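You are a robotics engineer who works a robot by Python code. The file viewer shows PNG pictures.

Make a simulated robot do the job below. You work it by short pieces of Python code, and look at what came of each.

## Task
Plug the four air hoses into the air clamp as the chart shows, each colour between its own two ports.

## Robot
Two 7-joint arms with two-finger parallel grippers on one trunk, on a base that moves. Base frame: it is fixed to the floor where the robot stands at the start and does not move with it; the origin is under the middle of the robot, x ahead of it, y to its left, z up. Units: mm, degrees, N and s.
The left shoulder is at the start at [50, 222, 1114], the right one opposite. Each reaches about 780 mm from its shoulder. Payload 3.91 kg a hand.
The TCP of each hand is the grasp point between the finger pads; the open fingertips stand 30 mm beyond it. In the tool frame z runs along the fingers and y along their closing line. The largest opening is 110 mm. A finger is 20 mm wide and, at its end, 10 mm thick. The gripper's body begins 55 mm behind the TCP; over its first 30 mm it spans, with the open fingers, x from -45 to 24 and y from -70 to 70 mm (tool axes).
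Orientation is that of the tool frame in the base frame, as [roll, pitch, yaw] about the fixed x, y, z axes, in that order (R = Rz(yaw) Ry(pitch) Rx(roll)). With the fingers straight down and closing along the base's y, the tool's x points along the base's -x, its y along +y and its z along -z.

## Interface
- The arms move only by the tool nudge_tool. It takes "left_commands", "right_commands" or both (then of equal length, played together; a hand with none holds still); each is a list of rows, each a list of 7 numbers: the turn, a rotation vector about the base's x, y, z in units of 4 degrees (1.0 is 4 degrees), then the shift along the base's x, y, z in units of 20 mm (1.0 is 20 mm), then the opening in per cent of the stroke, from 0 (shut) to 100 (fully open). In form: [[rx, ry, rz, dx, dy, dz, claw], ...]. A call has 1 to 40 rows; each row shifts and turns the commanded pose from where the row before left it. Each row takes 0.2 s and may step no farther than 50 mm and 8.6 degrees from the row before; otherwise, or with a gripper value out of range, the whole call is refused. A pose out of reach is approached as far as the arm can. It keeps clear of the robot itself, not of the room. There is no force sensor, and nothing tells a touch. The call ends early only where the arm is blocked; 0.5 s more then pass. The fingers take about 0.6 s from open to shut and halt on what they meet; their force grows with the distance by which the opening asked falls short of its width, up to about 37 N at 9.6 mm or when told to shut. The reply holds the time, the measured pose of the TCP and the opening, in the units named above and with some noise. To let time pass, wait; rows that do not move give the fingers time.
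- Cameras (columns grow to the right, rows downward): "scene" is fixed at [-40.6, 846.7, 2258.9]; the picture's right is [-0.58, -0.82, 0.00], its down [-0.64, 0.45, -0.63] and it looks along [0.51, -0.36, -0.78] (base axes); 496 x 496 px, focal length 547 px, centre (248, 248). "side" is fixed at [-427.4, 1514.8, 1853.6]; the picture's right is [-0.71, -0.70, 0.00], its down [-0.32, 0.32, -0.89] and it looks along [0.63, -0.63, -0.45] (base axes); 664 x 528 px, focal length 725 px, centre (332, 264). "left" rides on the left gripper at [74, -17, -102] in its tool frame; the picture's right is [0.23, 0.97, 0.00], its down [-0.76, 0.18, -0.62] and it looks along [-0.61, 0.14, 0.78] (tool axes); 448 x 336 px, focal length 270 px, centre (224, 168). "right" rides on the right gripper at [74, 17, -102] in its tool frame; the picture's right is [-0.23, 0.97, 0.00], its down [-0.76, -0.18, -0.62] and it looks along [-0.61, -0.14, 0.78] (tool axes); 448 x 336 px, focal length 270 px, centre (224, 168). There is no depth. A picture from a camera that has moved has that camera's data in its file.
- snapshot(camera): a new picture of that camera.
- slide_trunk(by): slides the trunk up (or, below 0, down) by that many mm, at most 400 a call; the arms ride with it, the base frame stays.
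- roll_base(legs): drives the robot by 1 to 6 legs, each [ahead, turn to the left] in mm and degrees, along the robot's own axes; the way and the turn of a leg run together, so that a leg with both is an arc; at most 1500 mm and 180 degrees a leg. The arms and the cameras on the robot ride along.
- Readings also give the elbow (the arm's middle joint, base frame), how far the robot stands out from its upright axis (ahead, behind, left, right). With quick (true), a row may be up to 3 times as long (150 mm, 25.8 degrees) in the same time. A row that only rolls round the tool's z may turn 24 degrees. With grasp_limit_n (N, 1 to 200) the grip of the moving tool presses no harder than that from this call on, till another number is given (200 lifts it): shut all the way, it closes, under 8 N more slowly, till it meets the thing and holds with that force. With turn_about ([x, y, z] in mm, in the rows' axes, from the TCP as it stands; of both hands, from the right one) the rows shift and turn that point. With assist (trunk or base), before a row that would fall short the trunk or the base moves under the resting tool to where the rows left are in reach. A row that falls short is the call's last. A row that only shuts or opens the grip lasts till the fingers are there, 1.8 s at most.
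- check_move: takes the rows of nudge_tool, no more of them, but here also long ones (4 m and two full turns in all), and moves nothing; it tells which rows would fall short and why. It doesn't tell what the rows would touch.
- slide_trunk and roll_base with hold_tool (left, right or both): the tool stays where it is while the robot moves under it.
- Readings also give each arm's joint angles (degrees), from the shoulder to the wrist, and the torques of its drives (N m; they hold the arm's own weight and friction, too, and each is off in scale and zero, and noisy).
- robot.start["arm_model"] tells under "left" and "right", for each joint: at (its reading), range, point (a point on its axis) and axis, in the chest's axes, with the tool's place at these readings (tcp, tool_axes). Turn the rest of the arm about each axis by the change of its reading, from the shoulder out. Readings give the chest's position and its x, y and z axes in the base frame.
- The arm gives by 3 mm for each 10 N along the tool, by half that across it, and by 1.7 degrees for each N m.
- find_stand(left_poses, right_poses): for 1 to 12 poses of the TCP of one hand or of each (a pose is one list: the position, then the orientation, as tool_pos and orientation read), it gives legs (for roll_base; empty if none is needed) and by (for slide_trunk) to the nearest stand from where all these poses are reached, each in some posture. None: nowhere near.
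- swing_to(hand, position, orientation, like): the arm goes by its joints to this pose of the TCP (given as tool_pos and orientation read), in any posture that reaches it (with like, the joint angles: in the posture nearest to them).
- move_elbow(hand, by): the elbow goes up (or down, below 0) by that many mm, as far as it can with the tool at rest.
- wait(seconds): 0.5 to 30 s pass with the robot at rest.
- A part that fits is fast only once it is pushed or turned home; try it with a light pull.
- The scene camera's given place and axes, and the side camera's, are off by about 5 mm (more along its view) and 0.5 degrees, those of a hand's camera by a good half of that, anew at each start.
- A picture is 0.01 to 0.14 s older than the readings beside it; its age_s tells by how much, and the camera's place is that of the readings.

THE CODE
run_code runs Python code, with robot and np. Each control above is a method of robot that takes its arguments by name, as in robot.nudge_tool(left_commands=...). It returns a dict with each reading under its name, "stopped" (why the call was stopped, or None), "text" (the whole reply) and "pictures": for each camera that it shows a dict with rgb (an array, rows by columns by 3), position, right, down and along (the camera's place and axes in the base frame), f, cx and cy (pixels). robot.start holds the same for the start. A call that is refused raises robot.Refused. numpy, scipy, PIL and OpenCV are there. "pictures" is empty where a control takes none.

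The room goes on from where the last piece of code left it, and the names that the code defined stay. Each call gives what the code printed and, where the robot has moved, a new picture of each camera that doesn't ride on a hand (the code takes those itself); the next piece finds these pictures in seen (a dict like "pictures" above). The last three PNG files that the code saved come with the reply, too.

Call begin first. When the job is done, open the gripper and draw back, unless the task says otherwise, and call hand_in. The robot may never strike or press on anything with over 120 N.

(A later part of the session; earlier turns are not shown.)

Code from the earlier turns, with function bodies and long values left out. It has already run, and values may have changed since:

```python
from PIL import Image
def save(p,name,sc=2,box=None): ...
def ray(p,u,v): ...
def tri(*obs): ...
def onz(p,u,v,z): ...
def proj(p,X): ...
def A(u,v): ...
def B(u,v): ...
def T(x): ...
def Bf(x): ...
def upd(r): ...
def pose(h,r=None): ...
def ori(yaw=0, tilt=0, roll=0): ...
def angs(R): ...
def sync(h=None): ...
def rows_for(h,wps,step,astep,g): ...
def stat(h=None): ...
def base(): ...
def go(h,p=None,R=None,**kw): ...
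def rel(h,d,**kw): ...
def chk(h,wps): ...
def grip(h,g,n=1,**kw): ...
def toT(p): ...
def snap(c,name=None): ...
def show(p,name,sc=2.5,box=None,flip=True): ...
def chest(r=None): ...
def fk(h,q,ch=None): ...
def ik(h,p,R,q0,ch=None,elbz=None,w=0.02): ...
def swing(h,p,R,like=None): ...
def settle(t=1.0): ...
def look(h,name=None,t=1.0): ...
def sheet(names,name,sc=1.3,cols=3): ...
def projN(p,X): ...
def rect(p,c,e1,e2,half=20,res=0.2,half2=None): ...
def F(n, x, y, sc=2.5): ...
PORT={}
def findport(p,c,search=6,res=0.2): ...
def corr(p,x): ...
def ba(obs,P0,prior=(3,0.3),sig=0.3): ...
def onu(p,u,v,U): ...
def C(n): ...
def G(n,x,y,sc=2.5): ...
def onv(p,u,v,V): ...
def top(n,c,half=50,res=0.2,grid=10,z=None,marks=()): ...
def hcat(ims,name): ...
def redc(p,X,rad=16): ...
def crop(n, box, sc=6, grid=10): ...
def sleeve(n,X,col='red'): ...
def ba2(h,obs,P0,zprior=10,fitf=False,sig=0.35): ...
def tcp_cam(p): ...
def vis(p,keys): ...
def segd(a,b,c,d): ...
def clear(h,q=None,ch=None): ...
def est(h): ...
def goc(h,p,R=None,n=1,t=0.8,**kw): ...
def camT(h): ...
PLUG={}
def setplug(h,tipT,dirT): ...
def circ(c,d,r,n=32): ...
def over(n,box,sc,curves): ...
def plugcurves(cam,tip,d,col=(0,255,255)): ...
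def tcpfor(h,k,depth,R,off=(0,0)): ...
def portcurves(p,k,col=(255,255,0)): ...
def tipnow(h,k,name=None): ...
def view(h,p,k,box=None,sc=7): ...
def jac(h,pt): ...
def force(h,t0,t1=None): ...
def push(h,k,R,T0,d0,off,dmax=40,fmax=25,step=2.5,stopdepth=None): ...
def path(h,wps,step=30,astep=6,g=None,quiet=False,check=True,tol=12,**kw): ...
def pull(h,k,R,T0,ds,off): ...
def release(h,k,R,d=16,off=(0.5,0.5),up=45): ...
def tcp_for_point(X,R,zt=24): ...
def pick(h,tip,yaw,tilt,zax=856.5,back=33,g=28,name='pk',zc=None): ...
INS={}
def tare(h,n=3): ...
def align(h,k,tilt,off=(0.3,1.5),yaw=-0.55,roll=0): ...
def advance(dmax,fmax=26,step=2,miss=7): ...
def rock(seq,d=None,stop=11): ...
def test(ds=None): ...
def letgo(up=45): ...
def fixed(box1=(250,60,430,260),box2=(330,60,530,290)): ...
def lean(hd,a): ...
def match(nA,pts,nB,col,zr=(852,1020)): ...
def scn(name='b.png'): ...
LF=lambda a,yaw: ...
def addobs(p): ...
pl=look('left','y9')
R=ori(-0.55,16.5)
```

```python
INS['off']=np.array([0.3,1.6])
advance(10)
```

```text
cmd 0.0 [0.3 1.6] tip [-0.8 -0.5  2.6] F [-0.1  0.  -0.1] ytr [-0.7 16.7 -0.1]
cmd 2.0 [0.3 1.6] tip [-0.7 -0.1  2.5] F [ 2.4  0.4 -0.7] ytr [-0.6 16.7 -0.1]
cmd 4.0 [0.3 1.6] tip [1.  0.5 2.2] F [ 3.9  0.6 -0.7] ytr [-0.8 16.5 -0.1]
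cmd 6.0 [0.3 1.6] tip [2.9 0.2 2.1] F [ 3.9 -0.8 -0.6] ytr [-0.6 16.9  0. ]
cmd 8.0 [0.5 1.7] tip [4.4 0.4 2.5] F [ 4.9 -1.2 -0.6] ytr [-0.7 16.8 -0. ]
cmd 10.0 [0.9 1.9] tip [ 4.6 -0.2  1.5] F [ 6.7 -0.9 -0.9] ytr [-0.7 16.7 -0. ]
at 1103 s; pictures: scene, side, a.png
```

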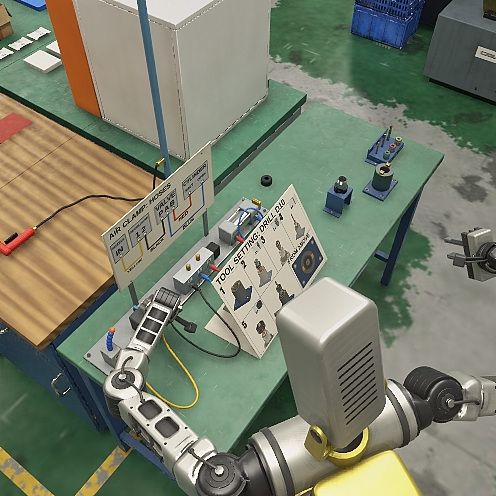

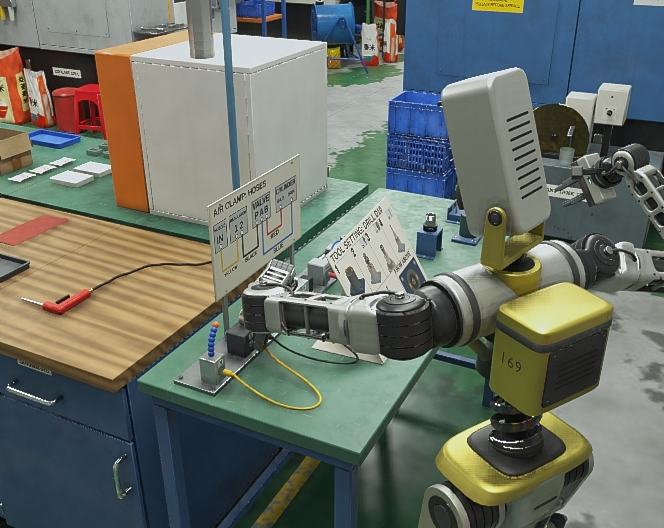

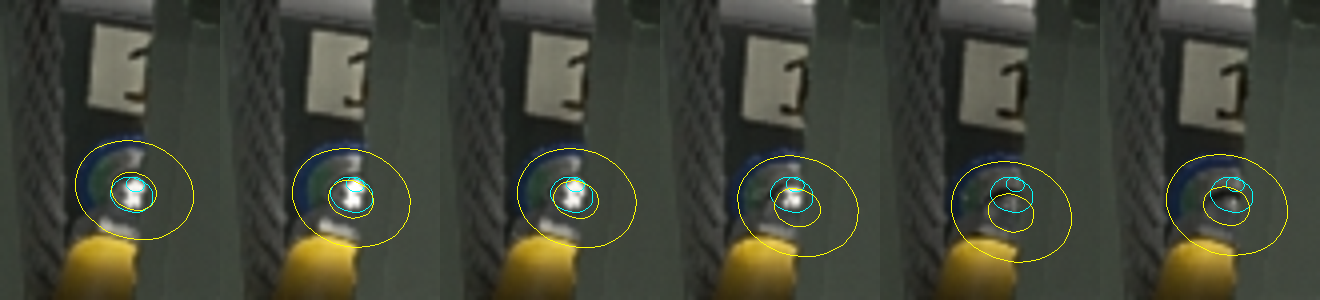

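```python
advance(32,fmax=22)
```

```text
cmd 12.0 [1.2 2. ] tip [6.1 0.2 1.2] F [ 9.5 -0.6  0.5] ytr [-0.8 16.4  0. ]
cmd 14.0 [1.3 1.9] tip [6.9 0.2 2.7] F [12.8 -0.3 -1.3] ytr [-0.6 16.6  0.2]
cmd 16.0 [1.4 2.2] tip [8.2 0.1 1.5] F [14.9 -1.2 -1.3] ytr [-0.7 16.7  0.3]
cmd 18.0 [1.8 2.5] tip [8.4 0.7 2.1] F [17.4 -1.4 -0.2] ytr [-0.7 16.4  0.4]
cmd 20.0 [2.2 2.6] tip [11.4 -0.3  1.9] F [15.6 -0.2 -1.7] ytr [-0.8 16.7  0.2]
cmd 22.0 [2.3 2.9] tip [12.9 -0.9  2.1] F [17.4 -1.7 -0.7] ytr [-0.7 16.4  0.4]
cmd 24.0 [2.8 3.1] tip [13.  -0.9  2.1] F [19.3 -1.6 -1.8] ytr [-0.7 16.3  0.3]
cmd 26.0 [3.2 3.5] tip [12.8 -0.3  1.7] F [23.6 -2.2 -3. ] ytr [-0.5 16.6  0.2]
at 1111 s; pictures: scene, side, a.png
```

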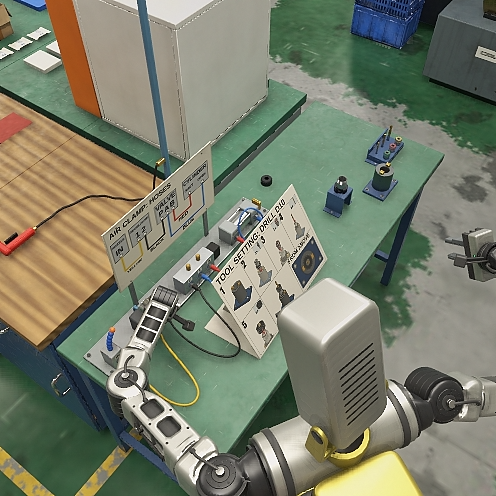

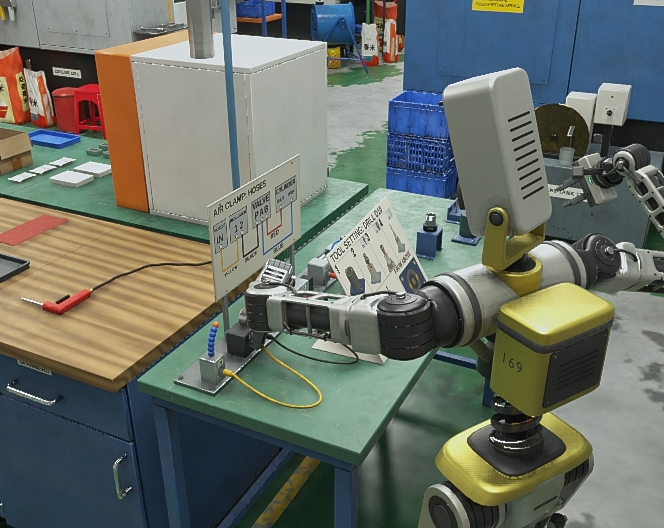

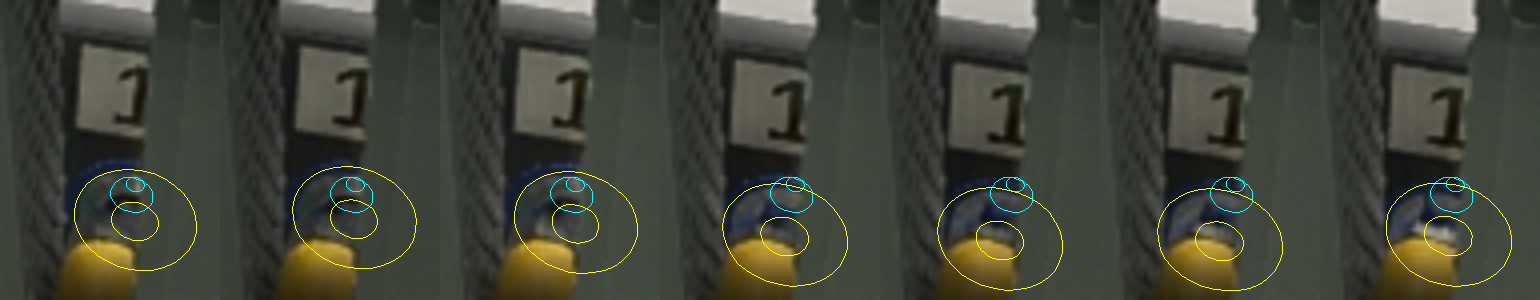

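```python
INS['off']=np.array([1.0,2.0])
test()
```

```text
cmd 16.8 tip [12.1 -0.6  1.8] F [ 9.9 -2.6 -3.3] ytr [-0.2 16.2 -0. ]
cmd 11.8 tip [10.5  0.2  2.3] F [-3.   0.8  0.1] ytr [-0.3 17.  -0.2]
cmd 8.8 tip [10.9 -0.2  2.4] F [-5.4  1.5  0.7] ytr [-0.3 17.1 -0.3]
cmd 6.8 tip [9.7 0.3 1.9] F [-6.6  2.3  1.9] ytr [-0.4 17.1 -0.3]
at 1116 s; pictures: scene, side, a.png
```

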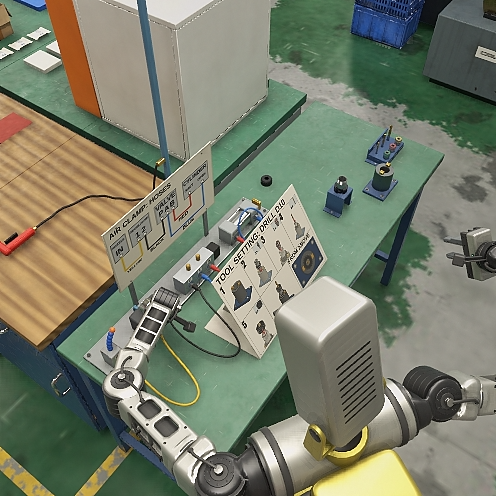

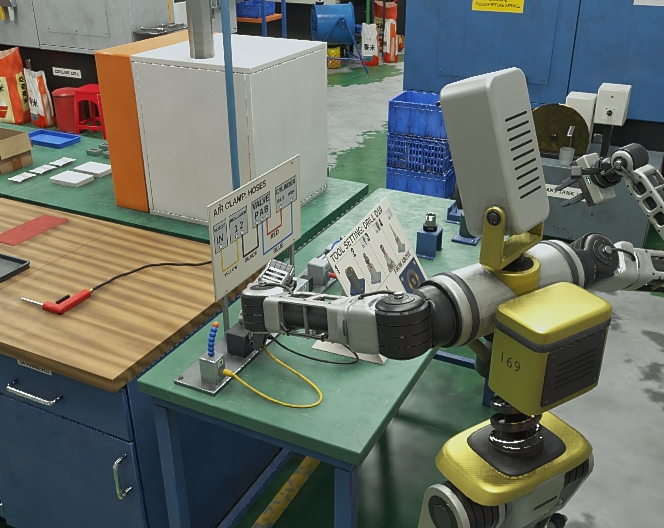

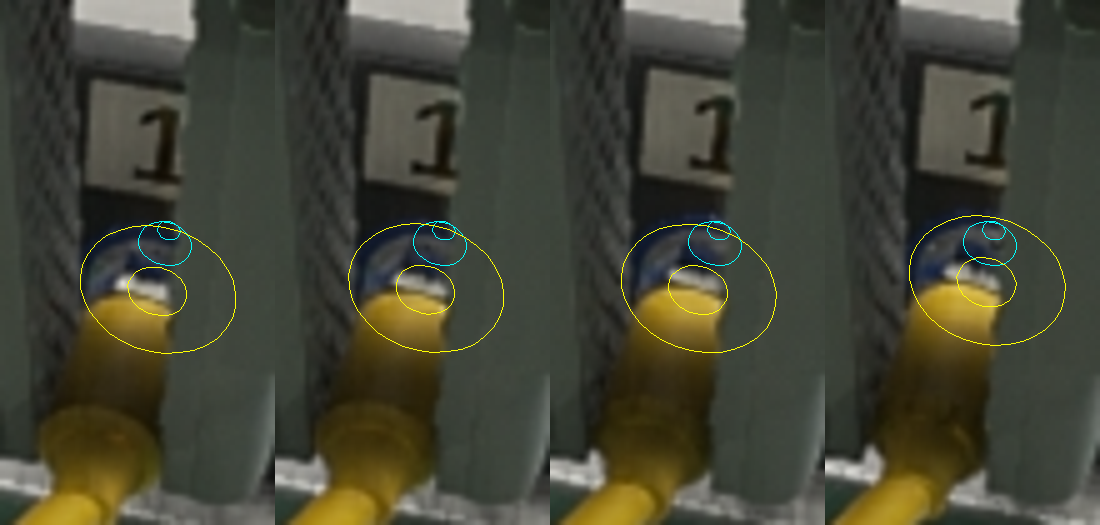

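```python
R=ori(-0.55,16.8)
for d in (14,18,21):
    go('left',tcpfor('left','1',d,R,(1.2,2.4)),R,quiet=True,check=False,step=3); settle(.5)
    a,Ra,p=est('left'); print(d,a+Ra@PLUG['left'][0]-PORT['1'],force('left',INS['T0']))
INS['seat']=11.3; INS['off']=np.array([0.2,2.1])
letgo(30)
path('left',[((865,330,965),ori(0,14))],step=10)
pl=look('left','z1'); show(pl,'a.png',2.5)
```

```text
14 [9.2 0.3 1.8] [ 4.1 -0.1  0.4]
18 [9.9 0.  1.9] [12.2 -2.7 -1.7]
21 [9.9 0.4 1.2] [16.7 -2.6 -1.2]
gap 30.4
left p [890.3 321.1 948.2] ytr [-0.5 16.8  0.1] gap 30.4 elb [ 720.9  580.6 1189. ] q [80.4, 27.2, -94.0, 64.3, -110.6, 73.3, -106.9]
left p [865.7 329.6 965.6] ytr [ 0.1 14.2  0. ] gap 30.4 elb [ 721.5  599.8 1195.7] q [81.9, 30.9, -93.1, 72.4, -108.4, 77.2, -103.6]
at 1126 s; pictures: scene, side, a.png
```

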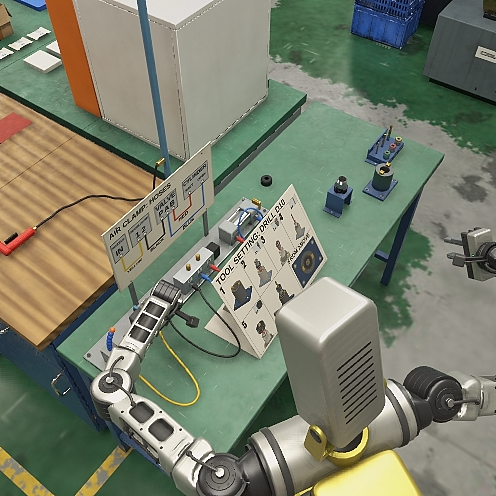

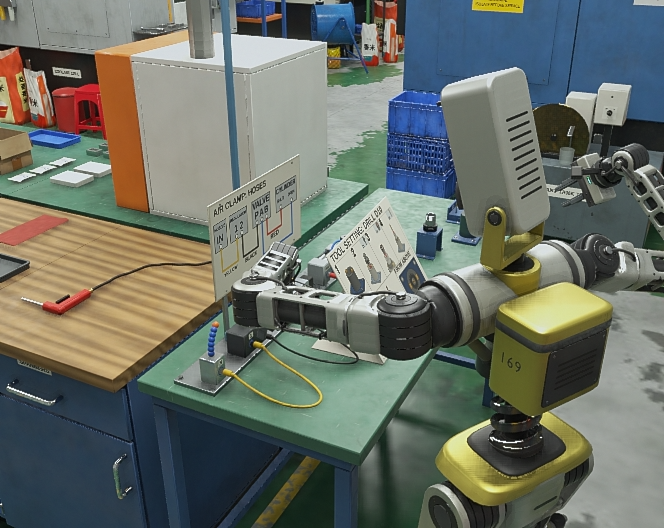

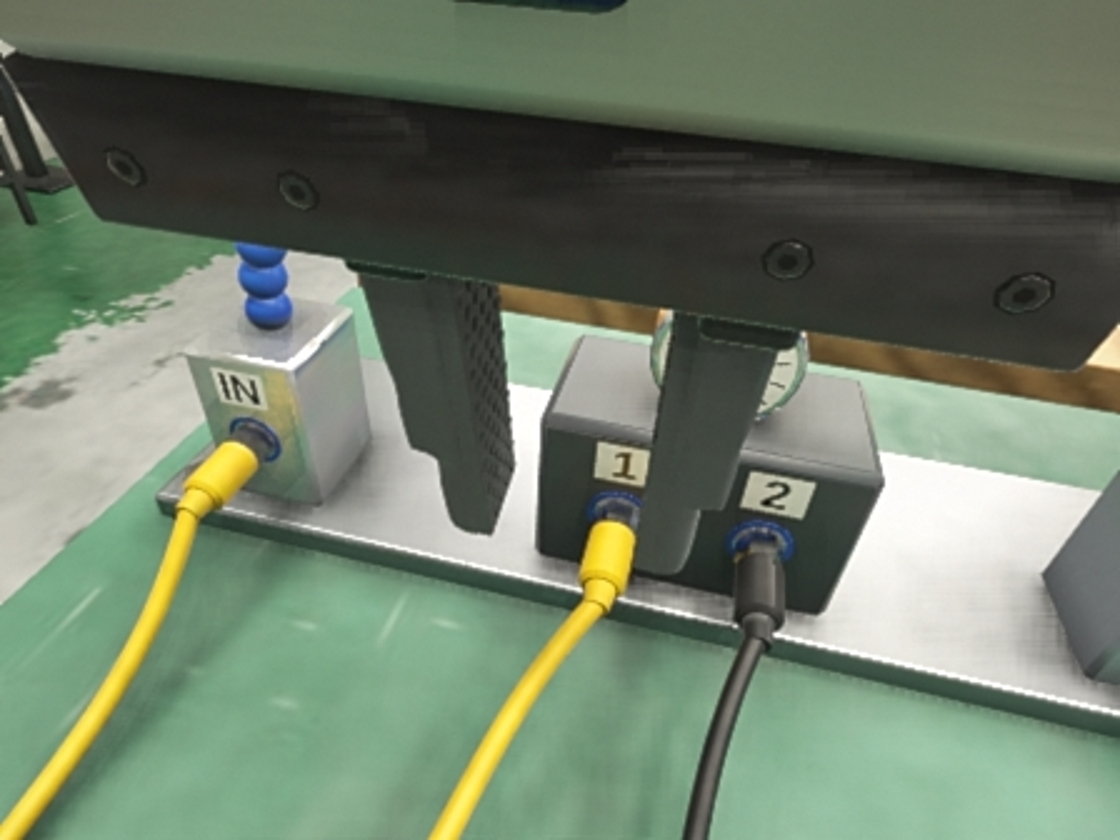

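```python
path('left',[((875,380,985),ori(0,3))],step=10,g=60)
pl=look('left','z2'); show(pl,'a.png',2.5)
ims=[top('z2',(PORT[k][0]-18,PORT[k][1],890.6),half=32,res=0.125,grid=10) for k in ('IN','1','2')]
hcat(ims,'b.png')
```

```text
left p [875.7 380.7 984.1] ytr [-0.   3.1 -0.5] gap 66.4 elb [ 721.5  630.6 1204.6] q [82.7, 37.4, -89.2, 69.8, -96.9, 82.9, -115.6]
at 1128 s; pictures: scene, side, a.png, b.png
```

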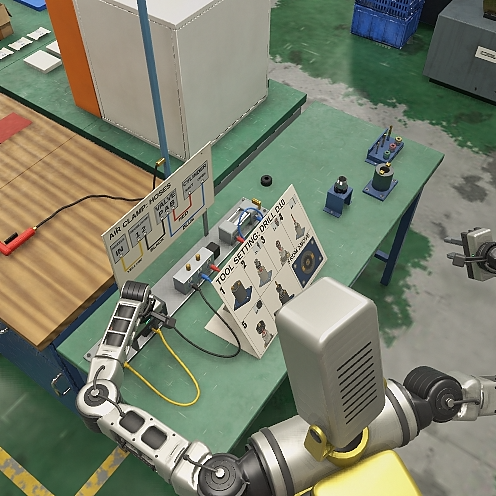

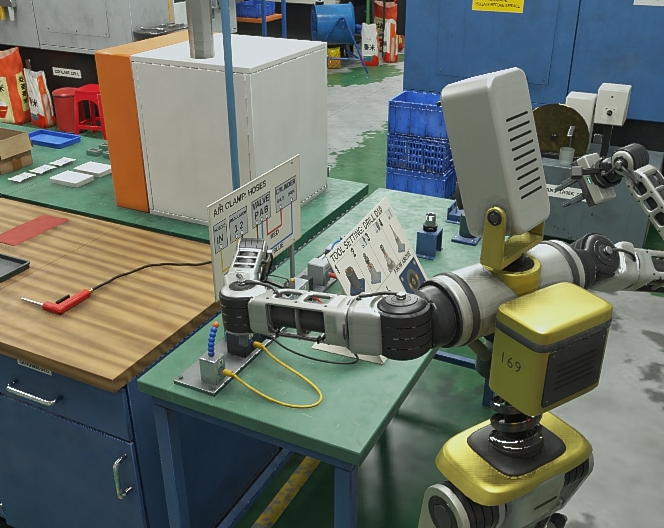

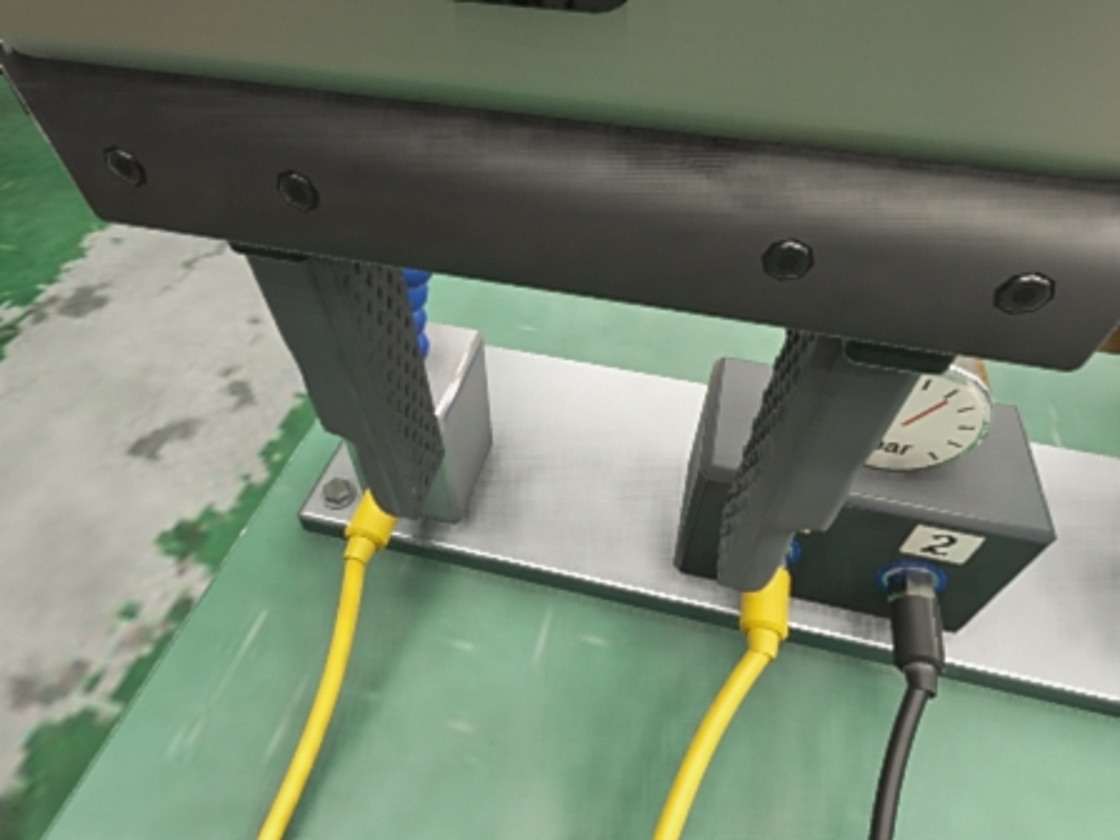

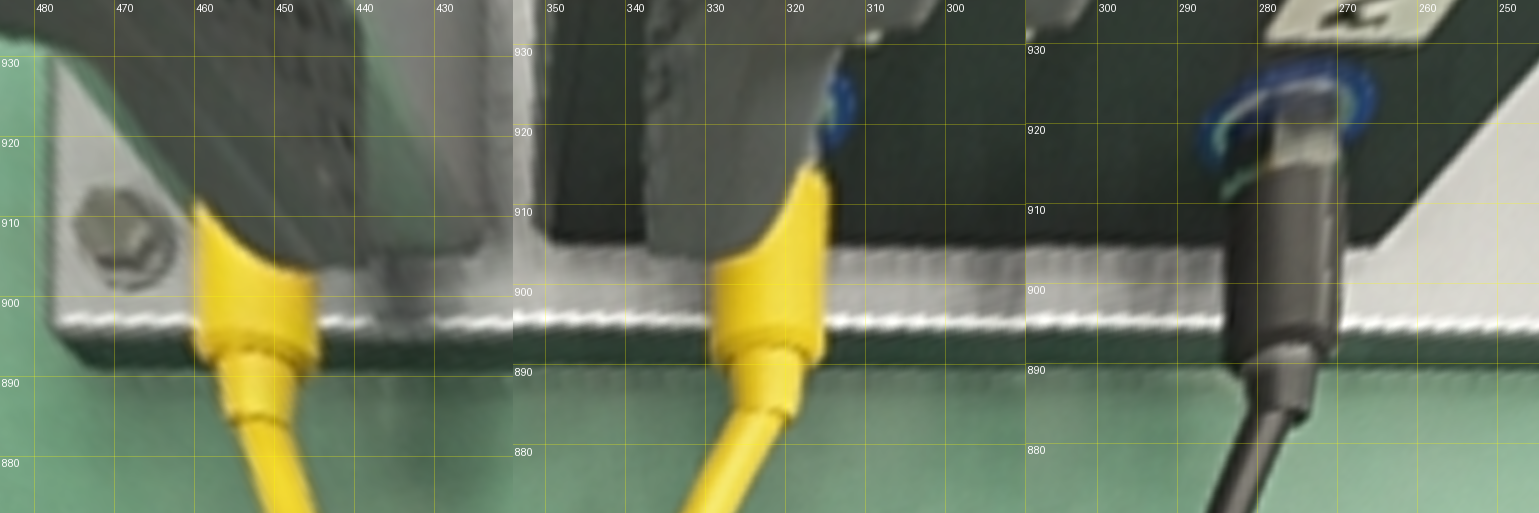

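```python
path('left',[((850,370,1000),ori(-30,20)),((845,330,1000),ori(-58,32))],step=12,g=100); print(clear('left'))
pl=look('left','z3'); show(pl,'a.png',3)
s=snap('scene'); d=snap('side')
hcat([Image.fromarray(s['rgb']).crop((160,170,300,310)).resize((800,800),Image.LANCZOS)],'b.png')
```

```text
left p [ 844.5  330.5 1001.5] ytr [-58.1  32.1  -0.1] gap 109.9 elb [ 714.8  691.7 1202. ] q [82.4, 49.0, -92.2, 95.0, -108.7, 52.8, -154.8]
(206, 485, 163)
at 1132 s; pictures: scene, side, a.png, b.png
```

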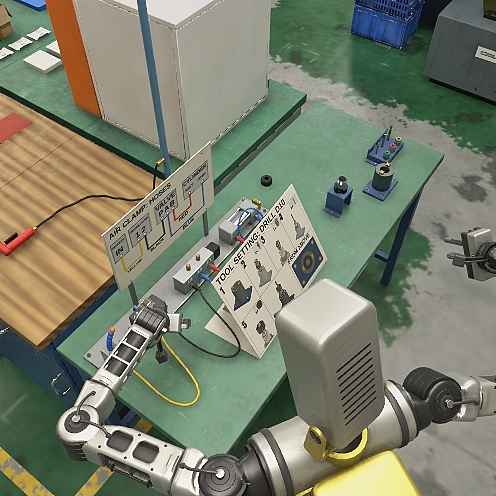

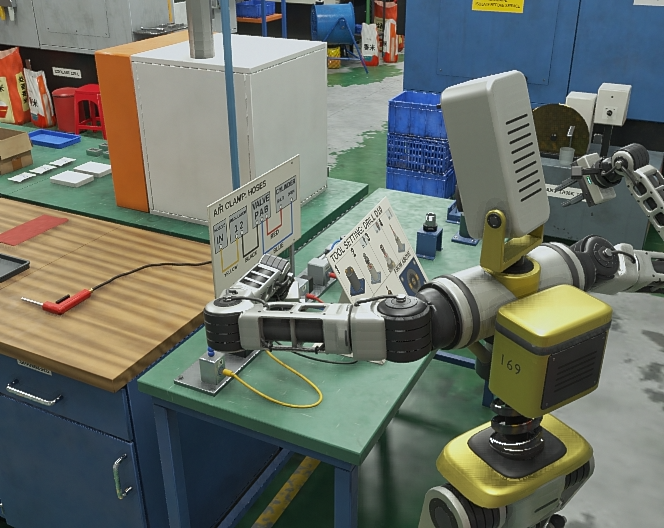

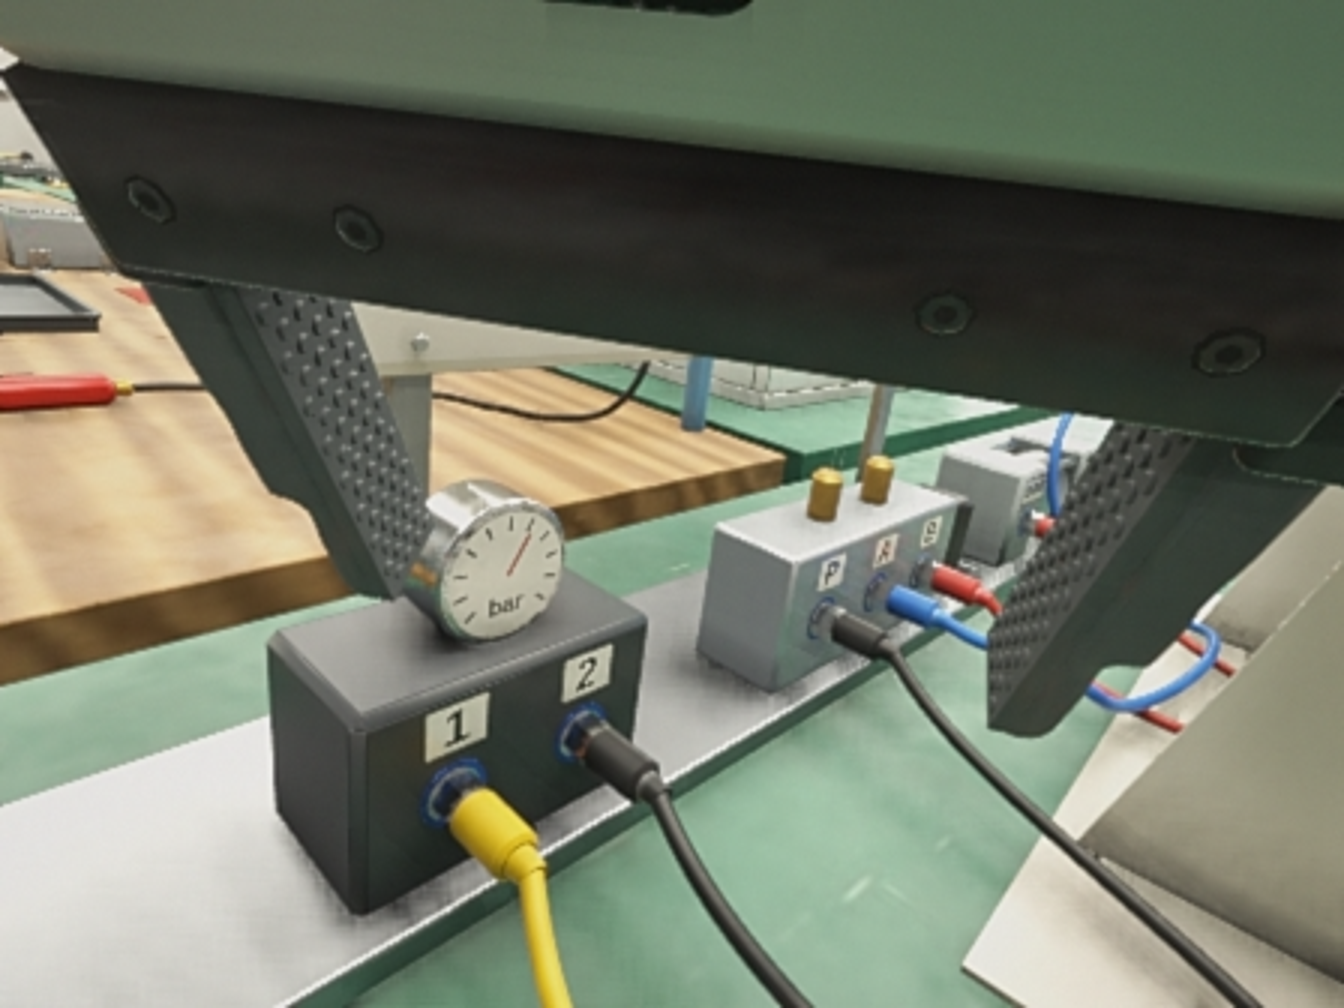

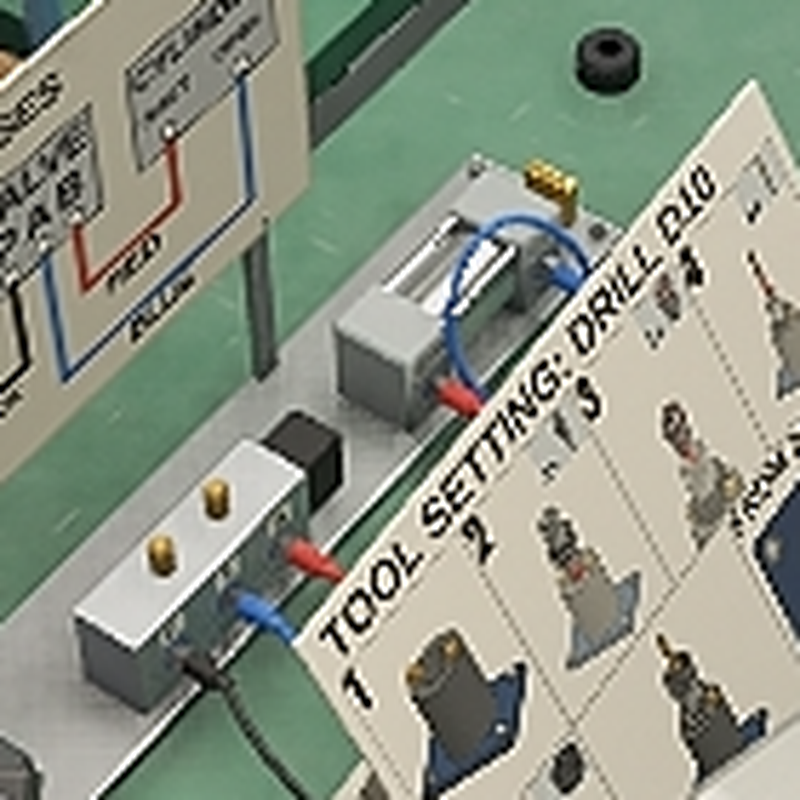

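```python
path('left',[((800,420,1060),ori(-25,20)),((640,560,1130),ori(0,15))],step=20,g=100)
grip('right',100); settle(3); stat()
s=snap('scene'); s0=robot.start['pictures']['scene']['rgb']
box=(60,100,450,470)
hcat([Image.fromarray(x).crop(box).resize((858,814),Image.LANCZOS) for x in (s0,s['rgb'])],'a.png')
d=snap('side'); d0=robot.start['pictures']['side']['rgb']; box=(150,140,530,440)
hcat([Image.fromarray(x).crop(box).resize((874,690),Image.LANCZOS) for x in (d0,d['rgb'])],'b.png')
```

```text
Traceback (most recent call last):
  File "code162", line 1, in <module>
    path('left',[((800,420,1060),ori(-25,20)),((640,560,1130),ori(0,15))],step=20,g=100)
    ~~~~^^^^^^^^^^^^^^^^^^^^^^^^^^^^^^^^^^^^^^^^^^^^^^^^^^^^^^^^^^^^^^^^^^^^^^^^^^^^^^^^
  File "code41", line 8, in path
    if 'every row is in reach' not in c['text']: raise RuntimeError(c['text'])
                                                 ^^^^^^^^^^^^^^^^^^^^^^^^^^^^^
RuntimeError: left hand would fall short: row 17, 18 (row 17: joint 4 at its end (1 is at the shoulder); short by 21.0 mm and 2.0 degrees; the last pose is in reach with the trunk moved by -50.0 mm; with assist the robot looks for a place from which the rows are in reach)
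at 1132 s; pictures: scene, side
```

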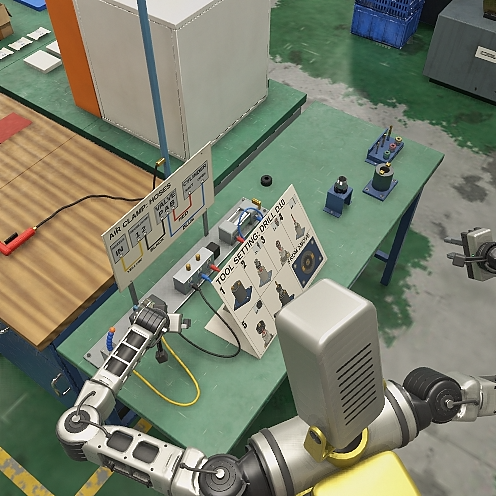

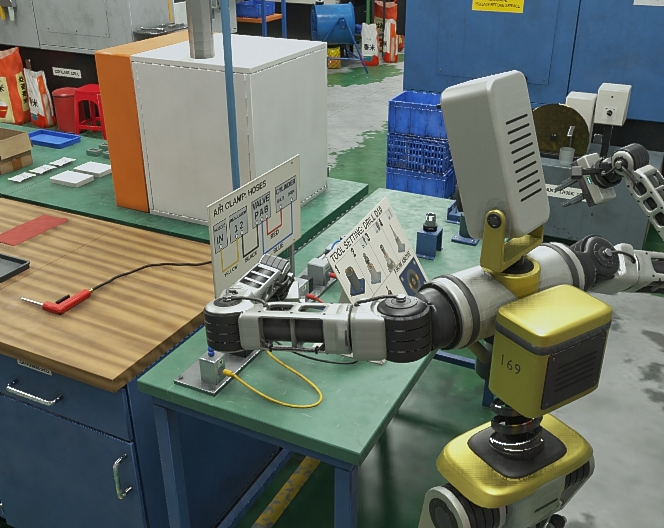

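```python
path('left',[((800,400,1060),ori(-25,20)),((737,400,1110),ori(-6,15))],step=20,g=100)
grip('right',100)
r=upd(robot.roll_base(legs=[[0,28],[-100,0]])); print(r['stopped']); settle(3); sync(); base(); stat()
s=snap('scene'); s0=robot.start['pictures']['scene']['rgb']
box=(60,100,450,470)
hcat([Image.fromarray(x).crop(box).resize((858,814),Image.LANCZOS) for x in (s0,s['rgb'])],'a.png')
d=snap('side'); d0=robot.start['pictures']['side']['rgb']; box=(150,140,530,440)
hcat([Image.fromarray(x).crop(box).resize((874,690),Image.LANCZOS) for x in (d0,d['rgb'])],'b.png')
```

```text
left p [ 735.6  399.1 1109.8] ytr [-6.1 15.2 -0.2] gap 109.9 elb [ 716.6  690.4 1257.4] q [96.8, 49.0, -85.4, 116.1, -97.0, 97.1, -88.4]
gap 109.9
None
base [166.9 461.6] -3.5 chest [ 168.   463.4 1229.7] [-472.0, 10.0] [474.0, 293.0, 495.0, 555.0] t 1141.5
left p [ 608.6  636.1 1109.1] ytr [22.3 15.  -0.3] gap 109.9 elb [ 449.1  881.4 1258.6] q [96.7, 49.1, -85.4, 116.0, -96.9, 97.1, -88.7]
right p [ 474.4  -49.8 1228.3] ytr [-93.    0.3  50.1] gap 109.9 elb [ 118.   -35.6 1156. ] q [134.3, 114.1, -92.6, 119.5, -91.9, 82.1, -84.8]
at 1142 s; pictures: scene, side, a.png, b.png
```

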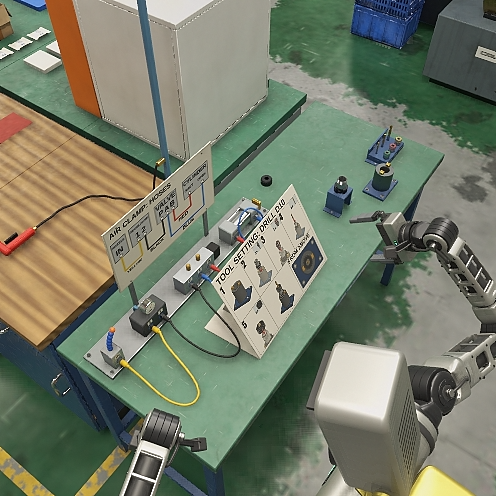

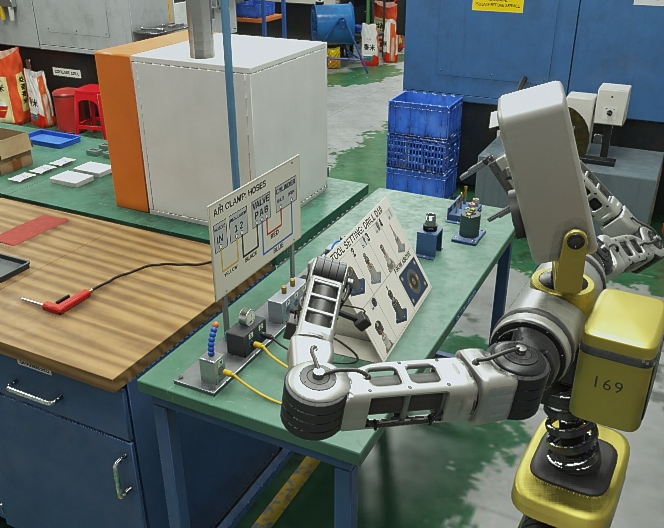

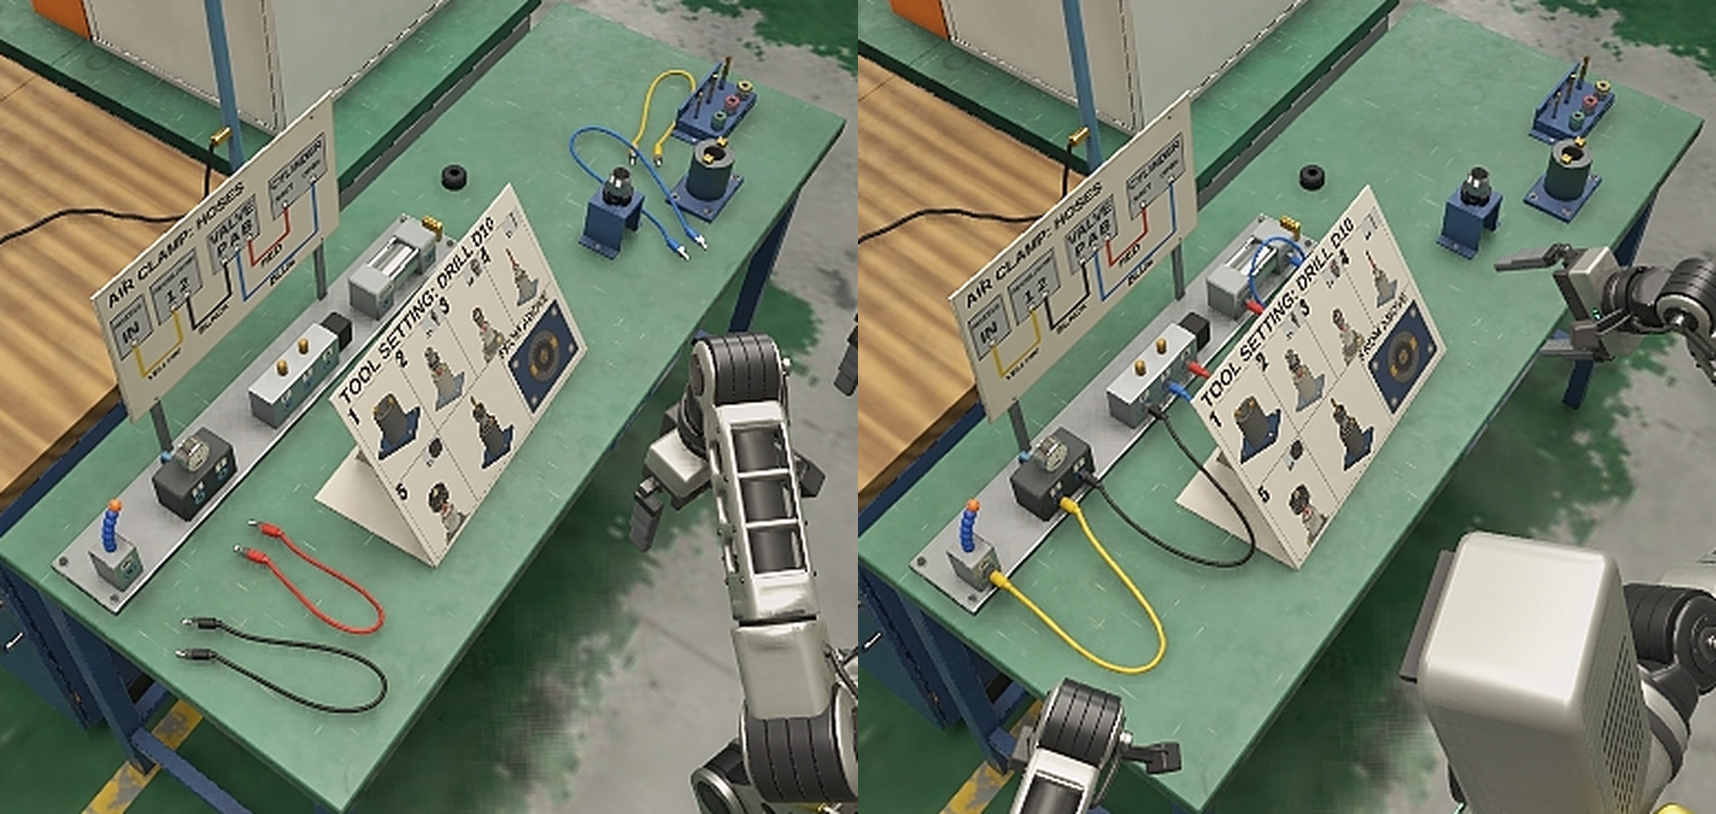

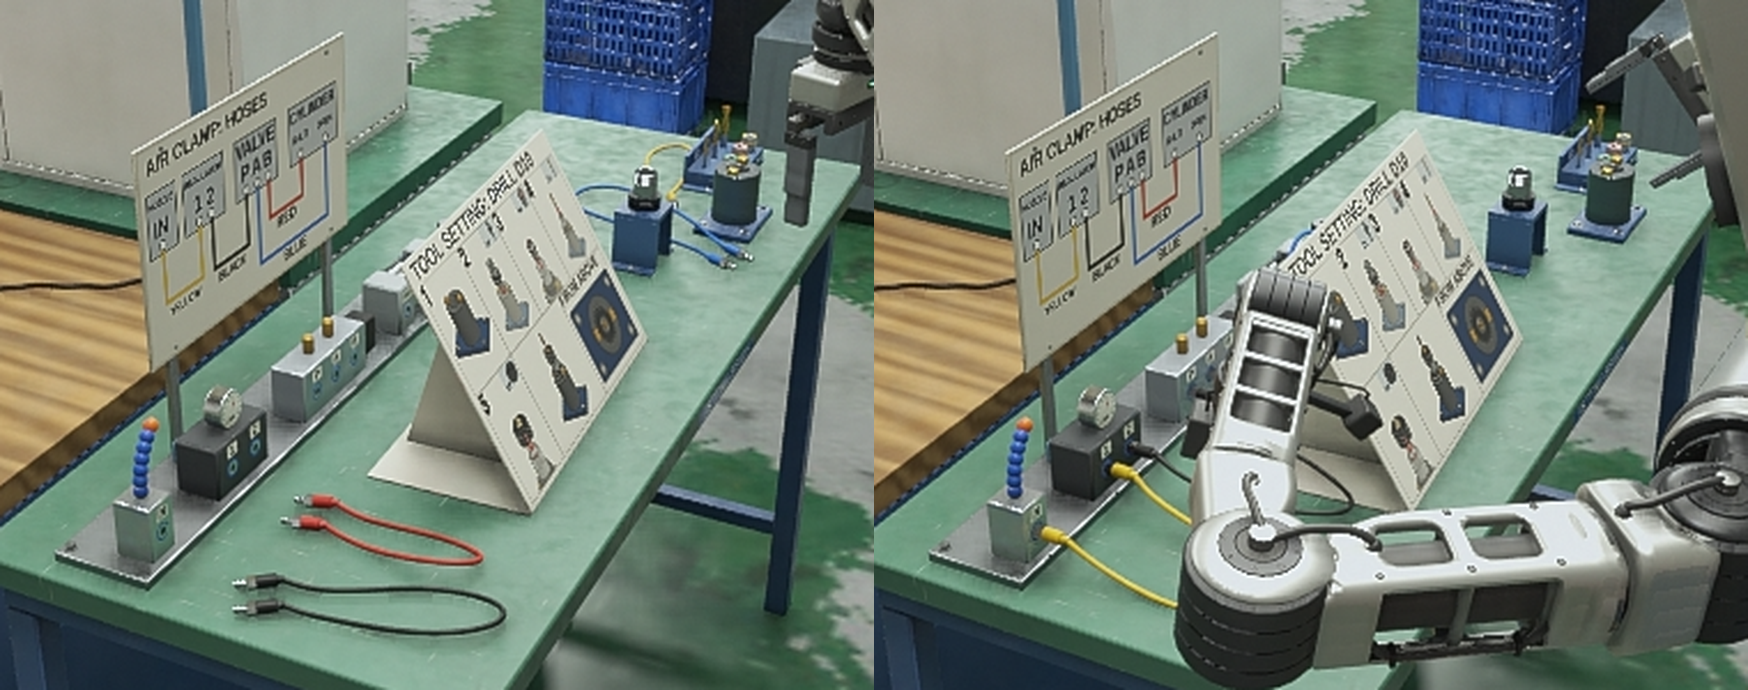

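Request:
hand_in()

```text
Handed in.
```

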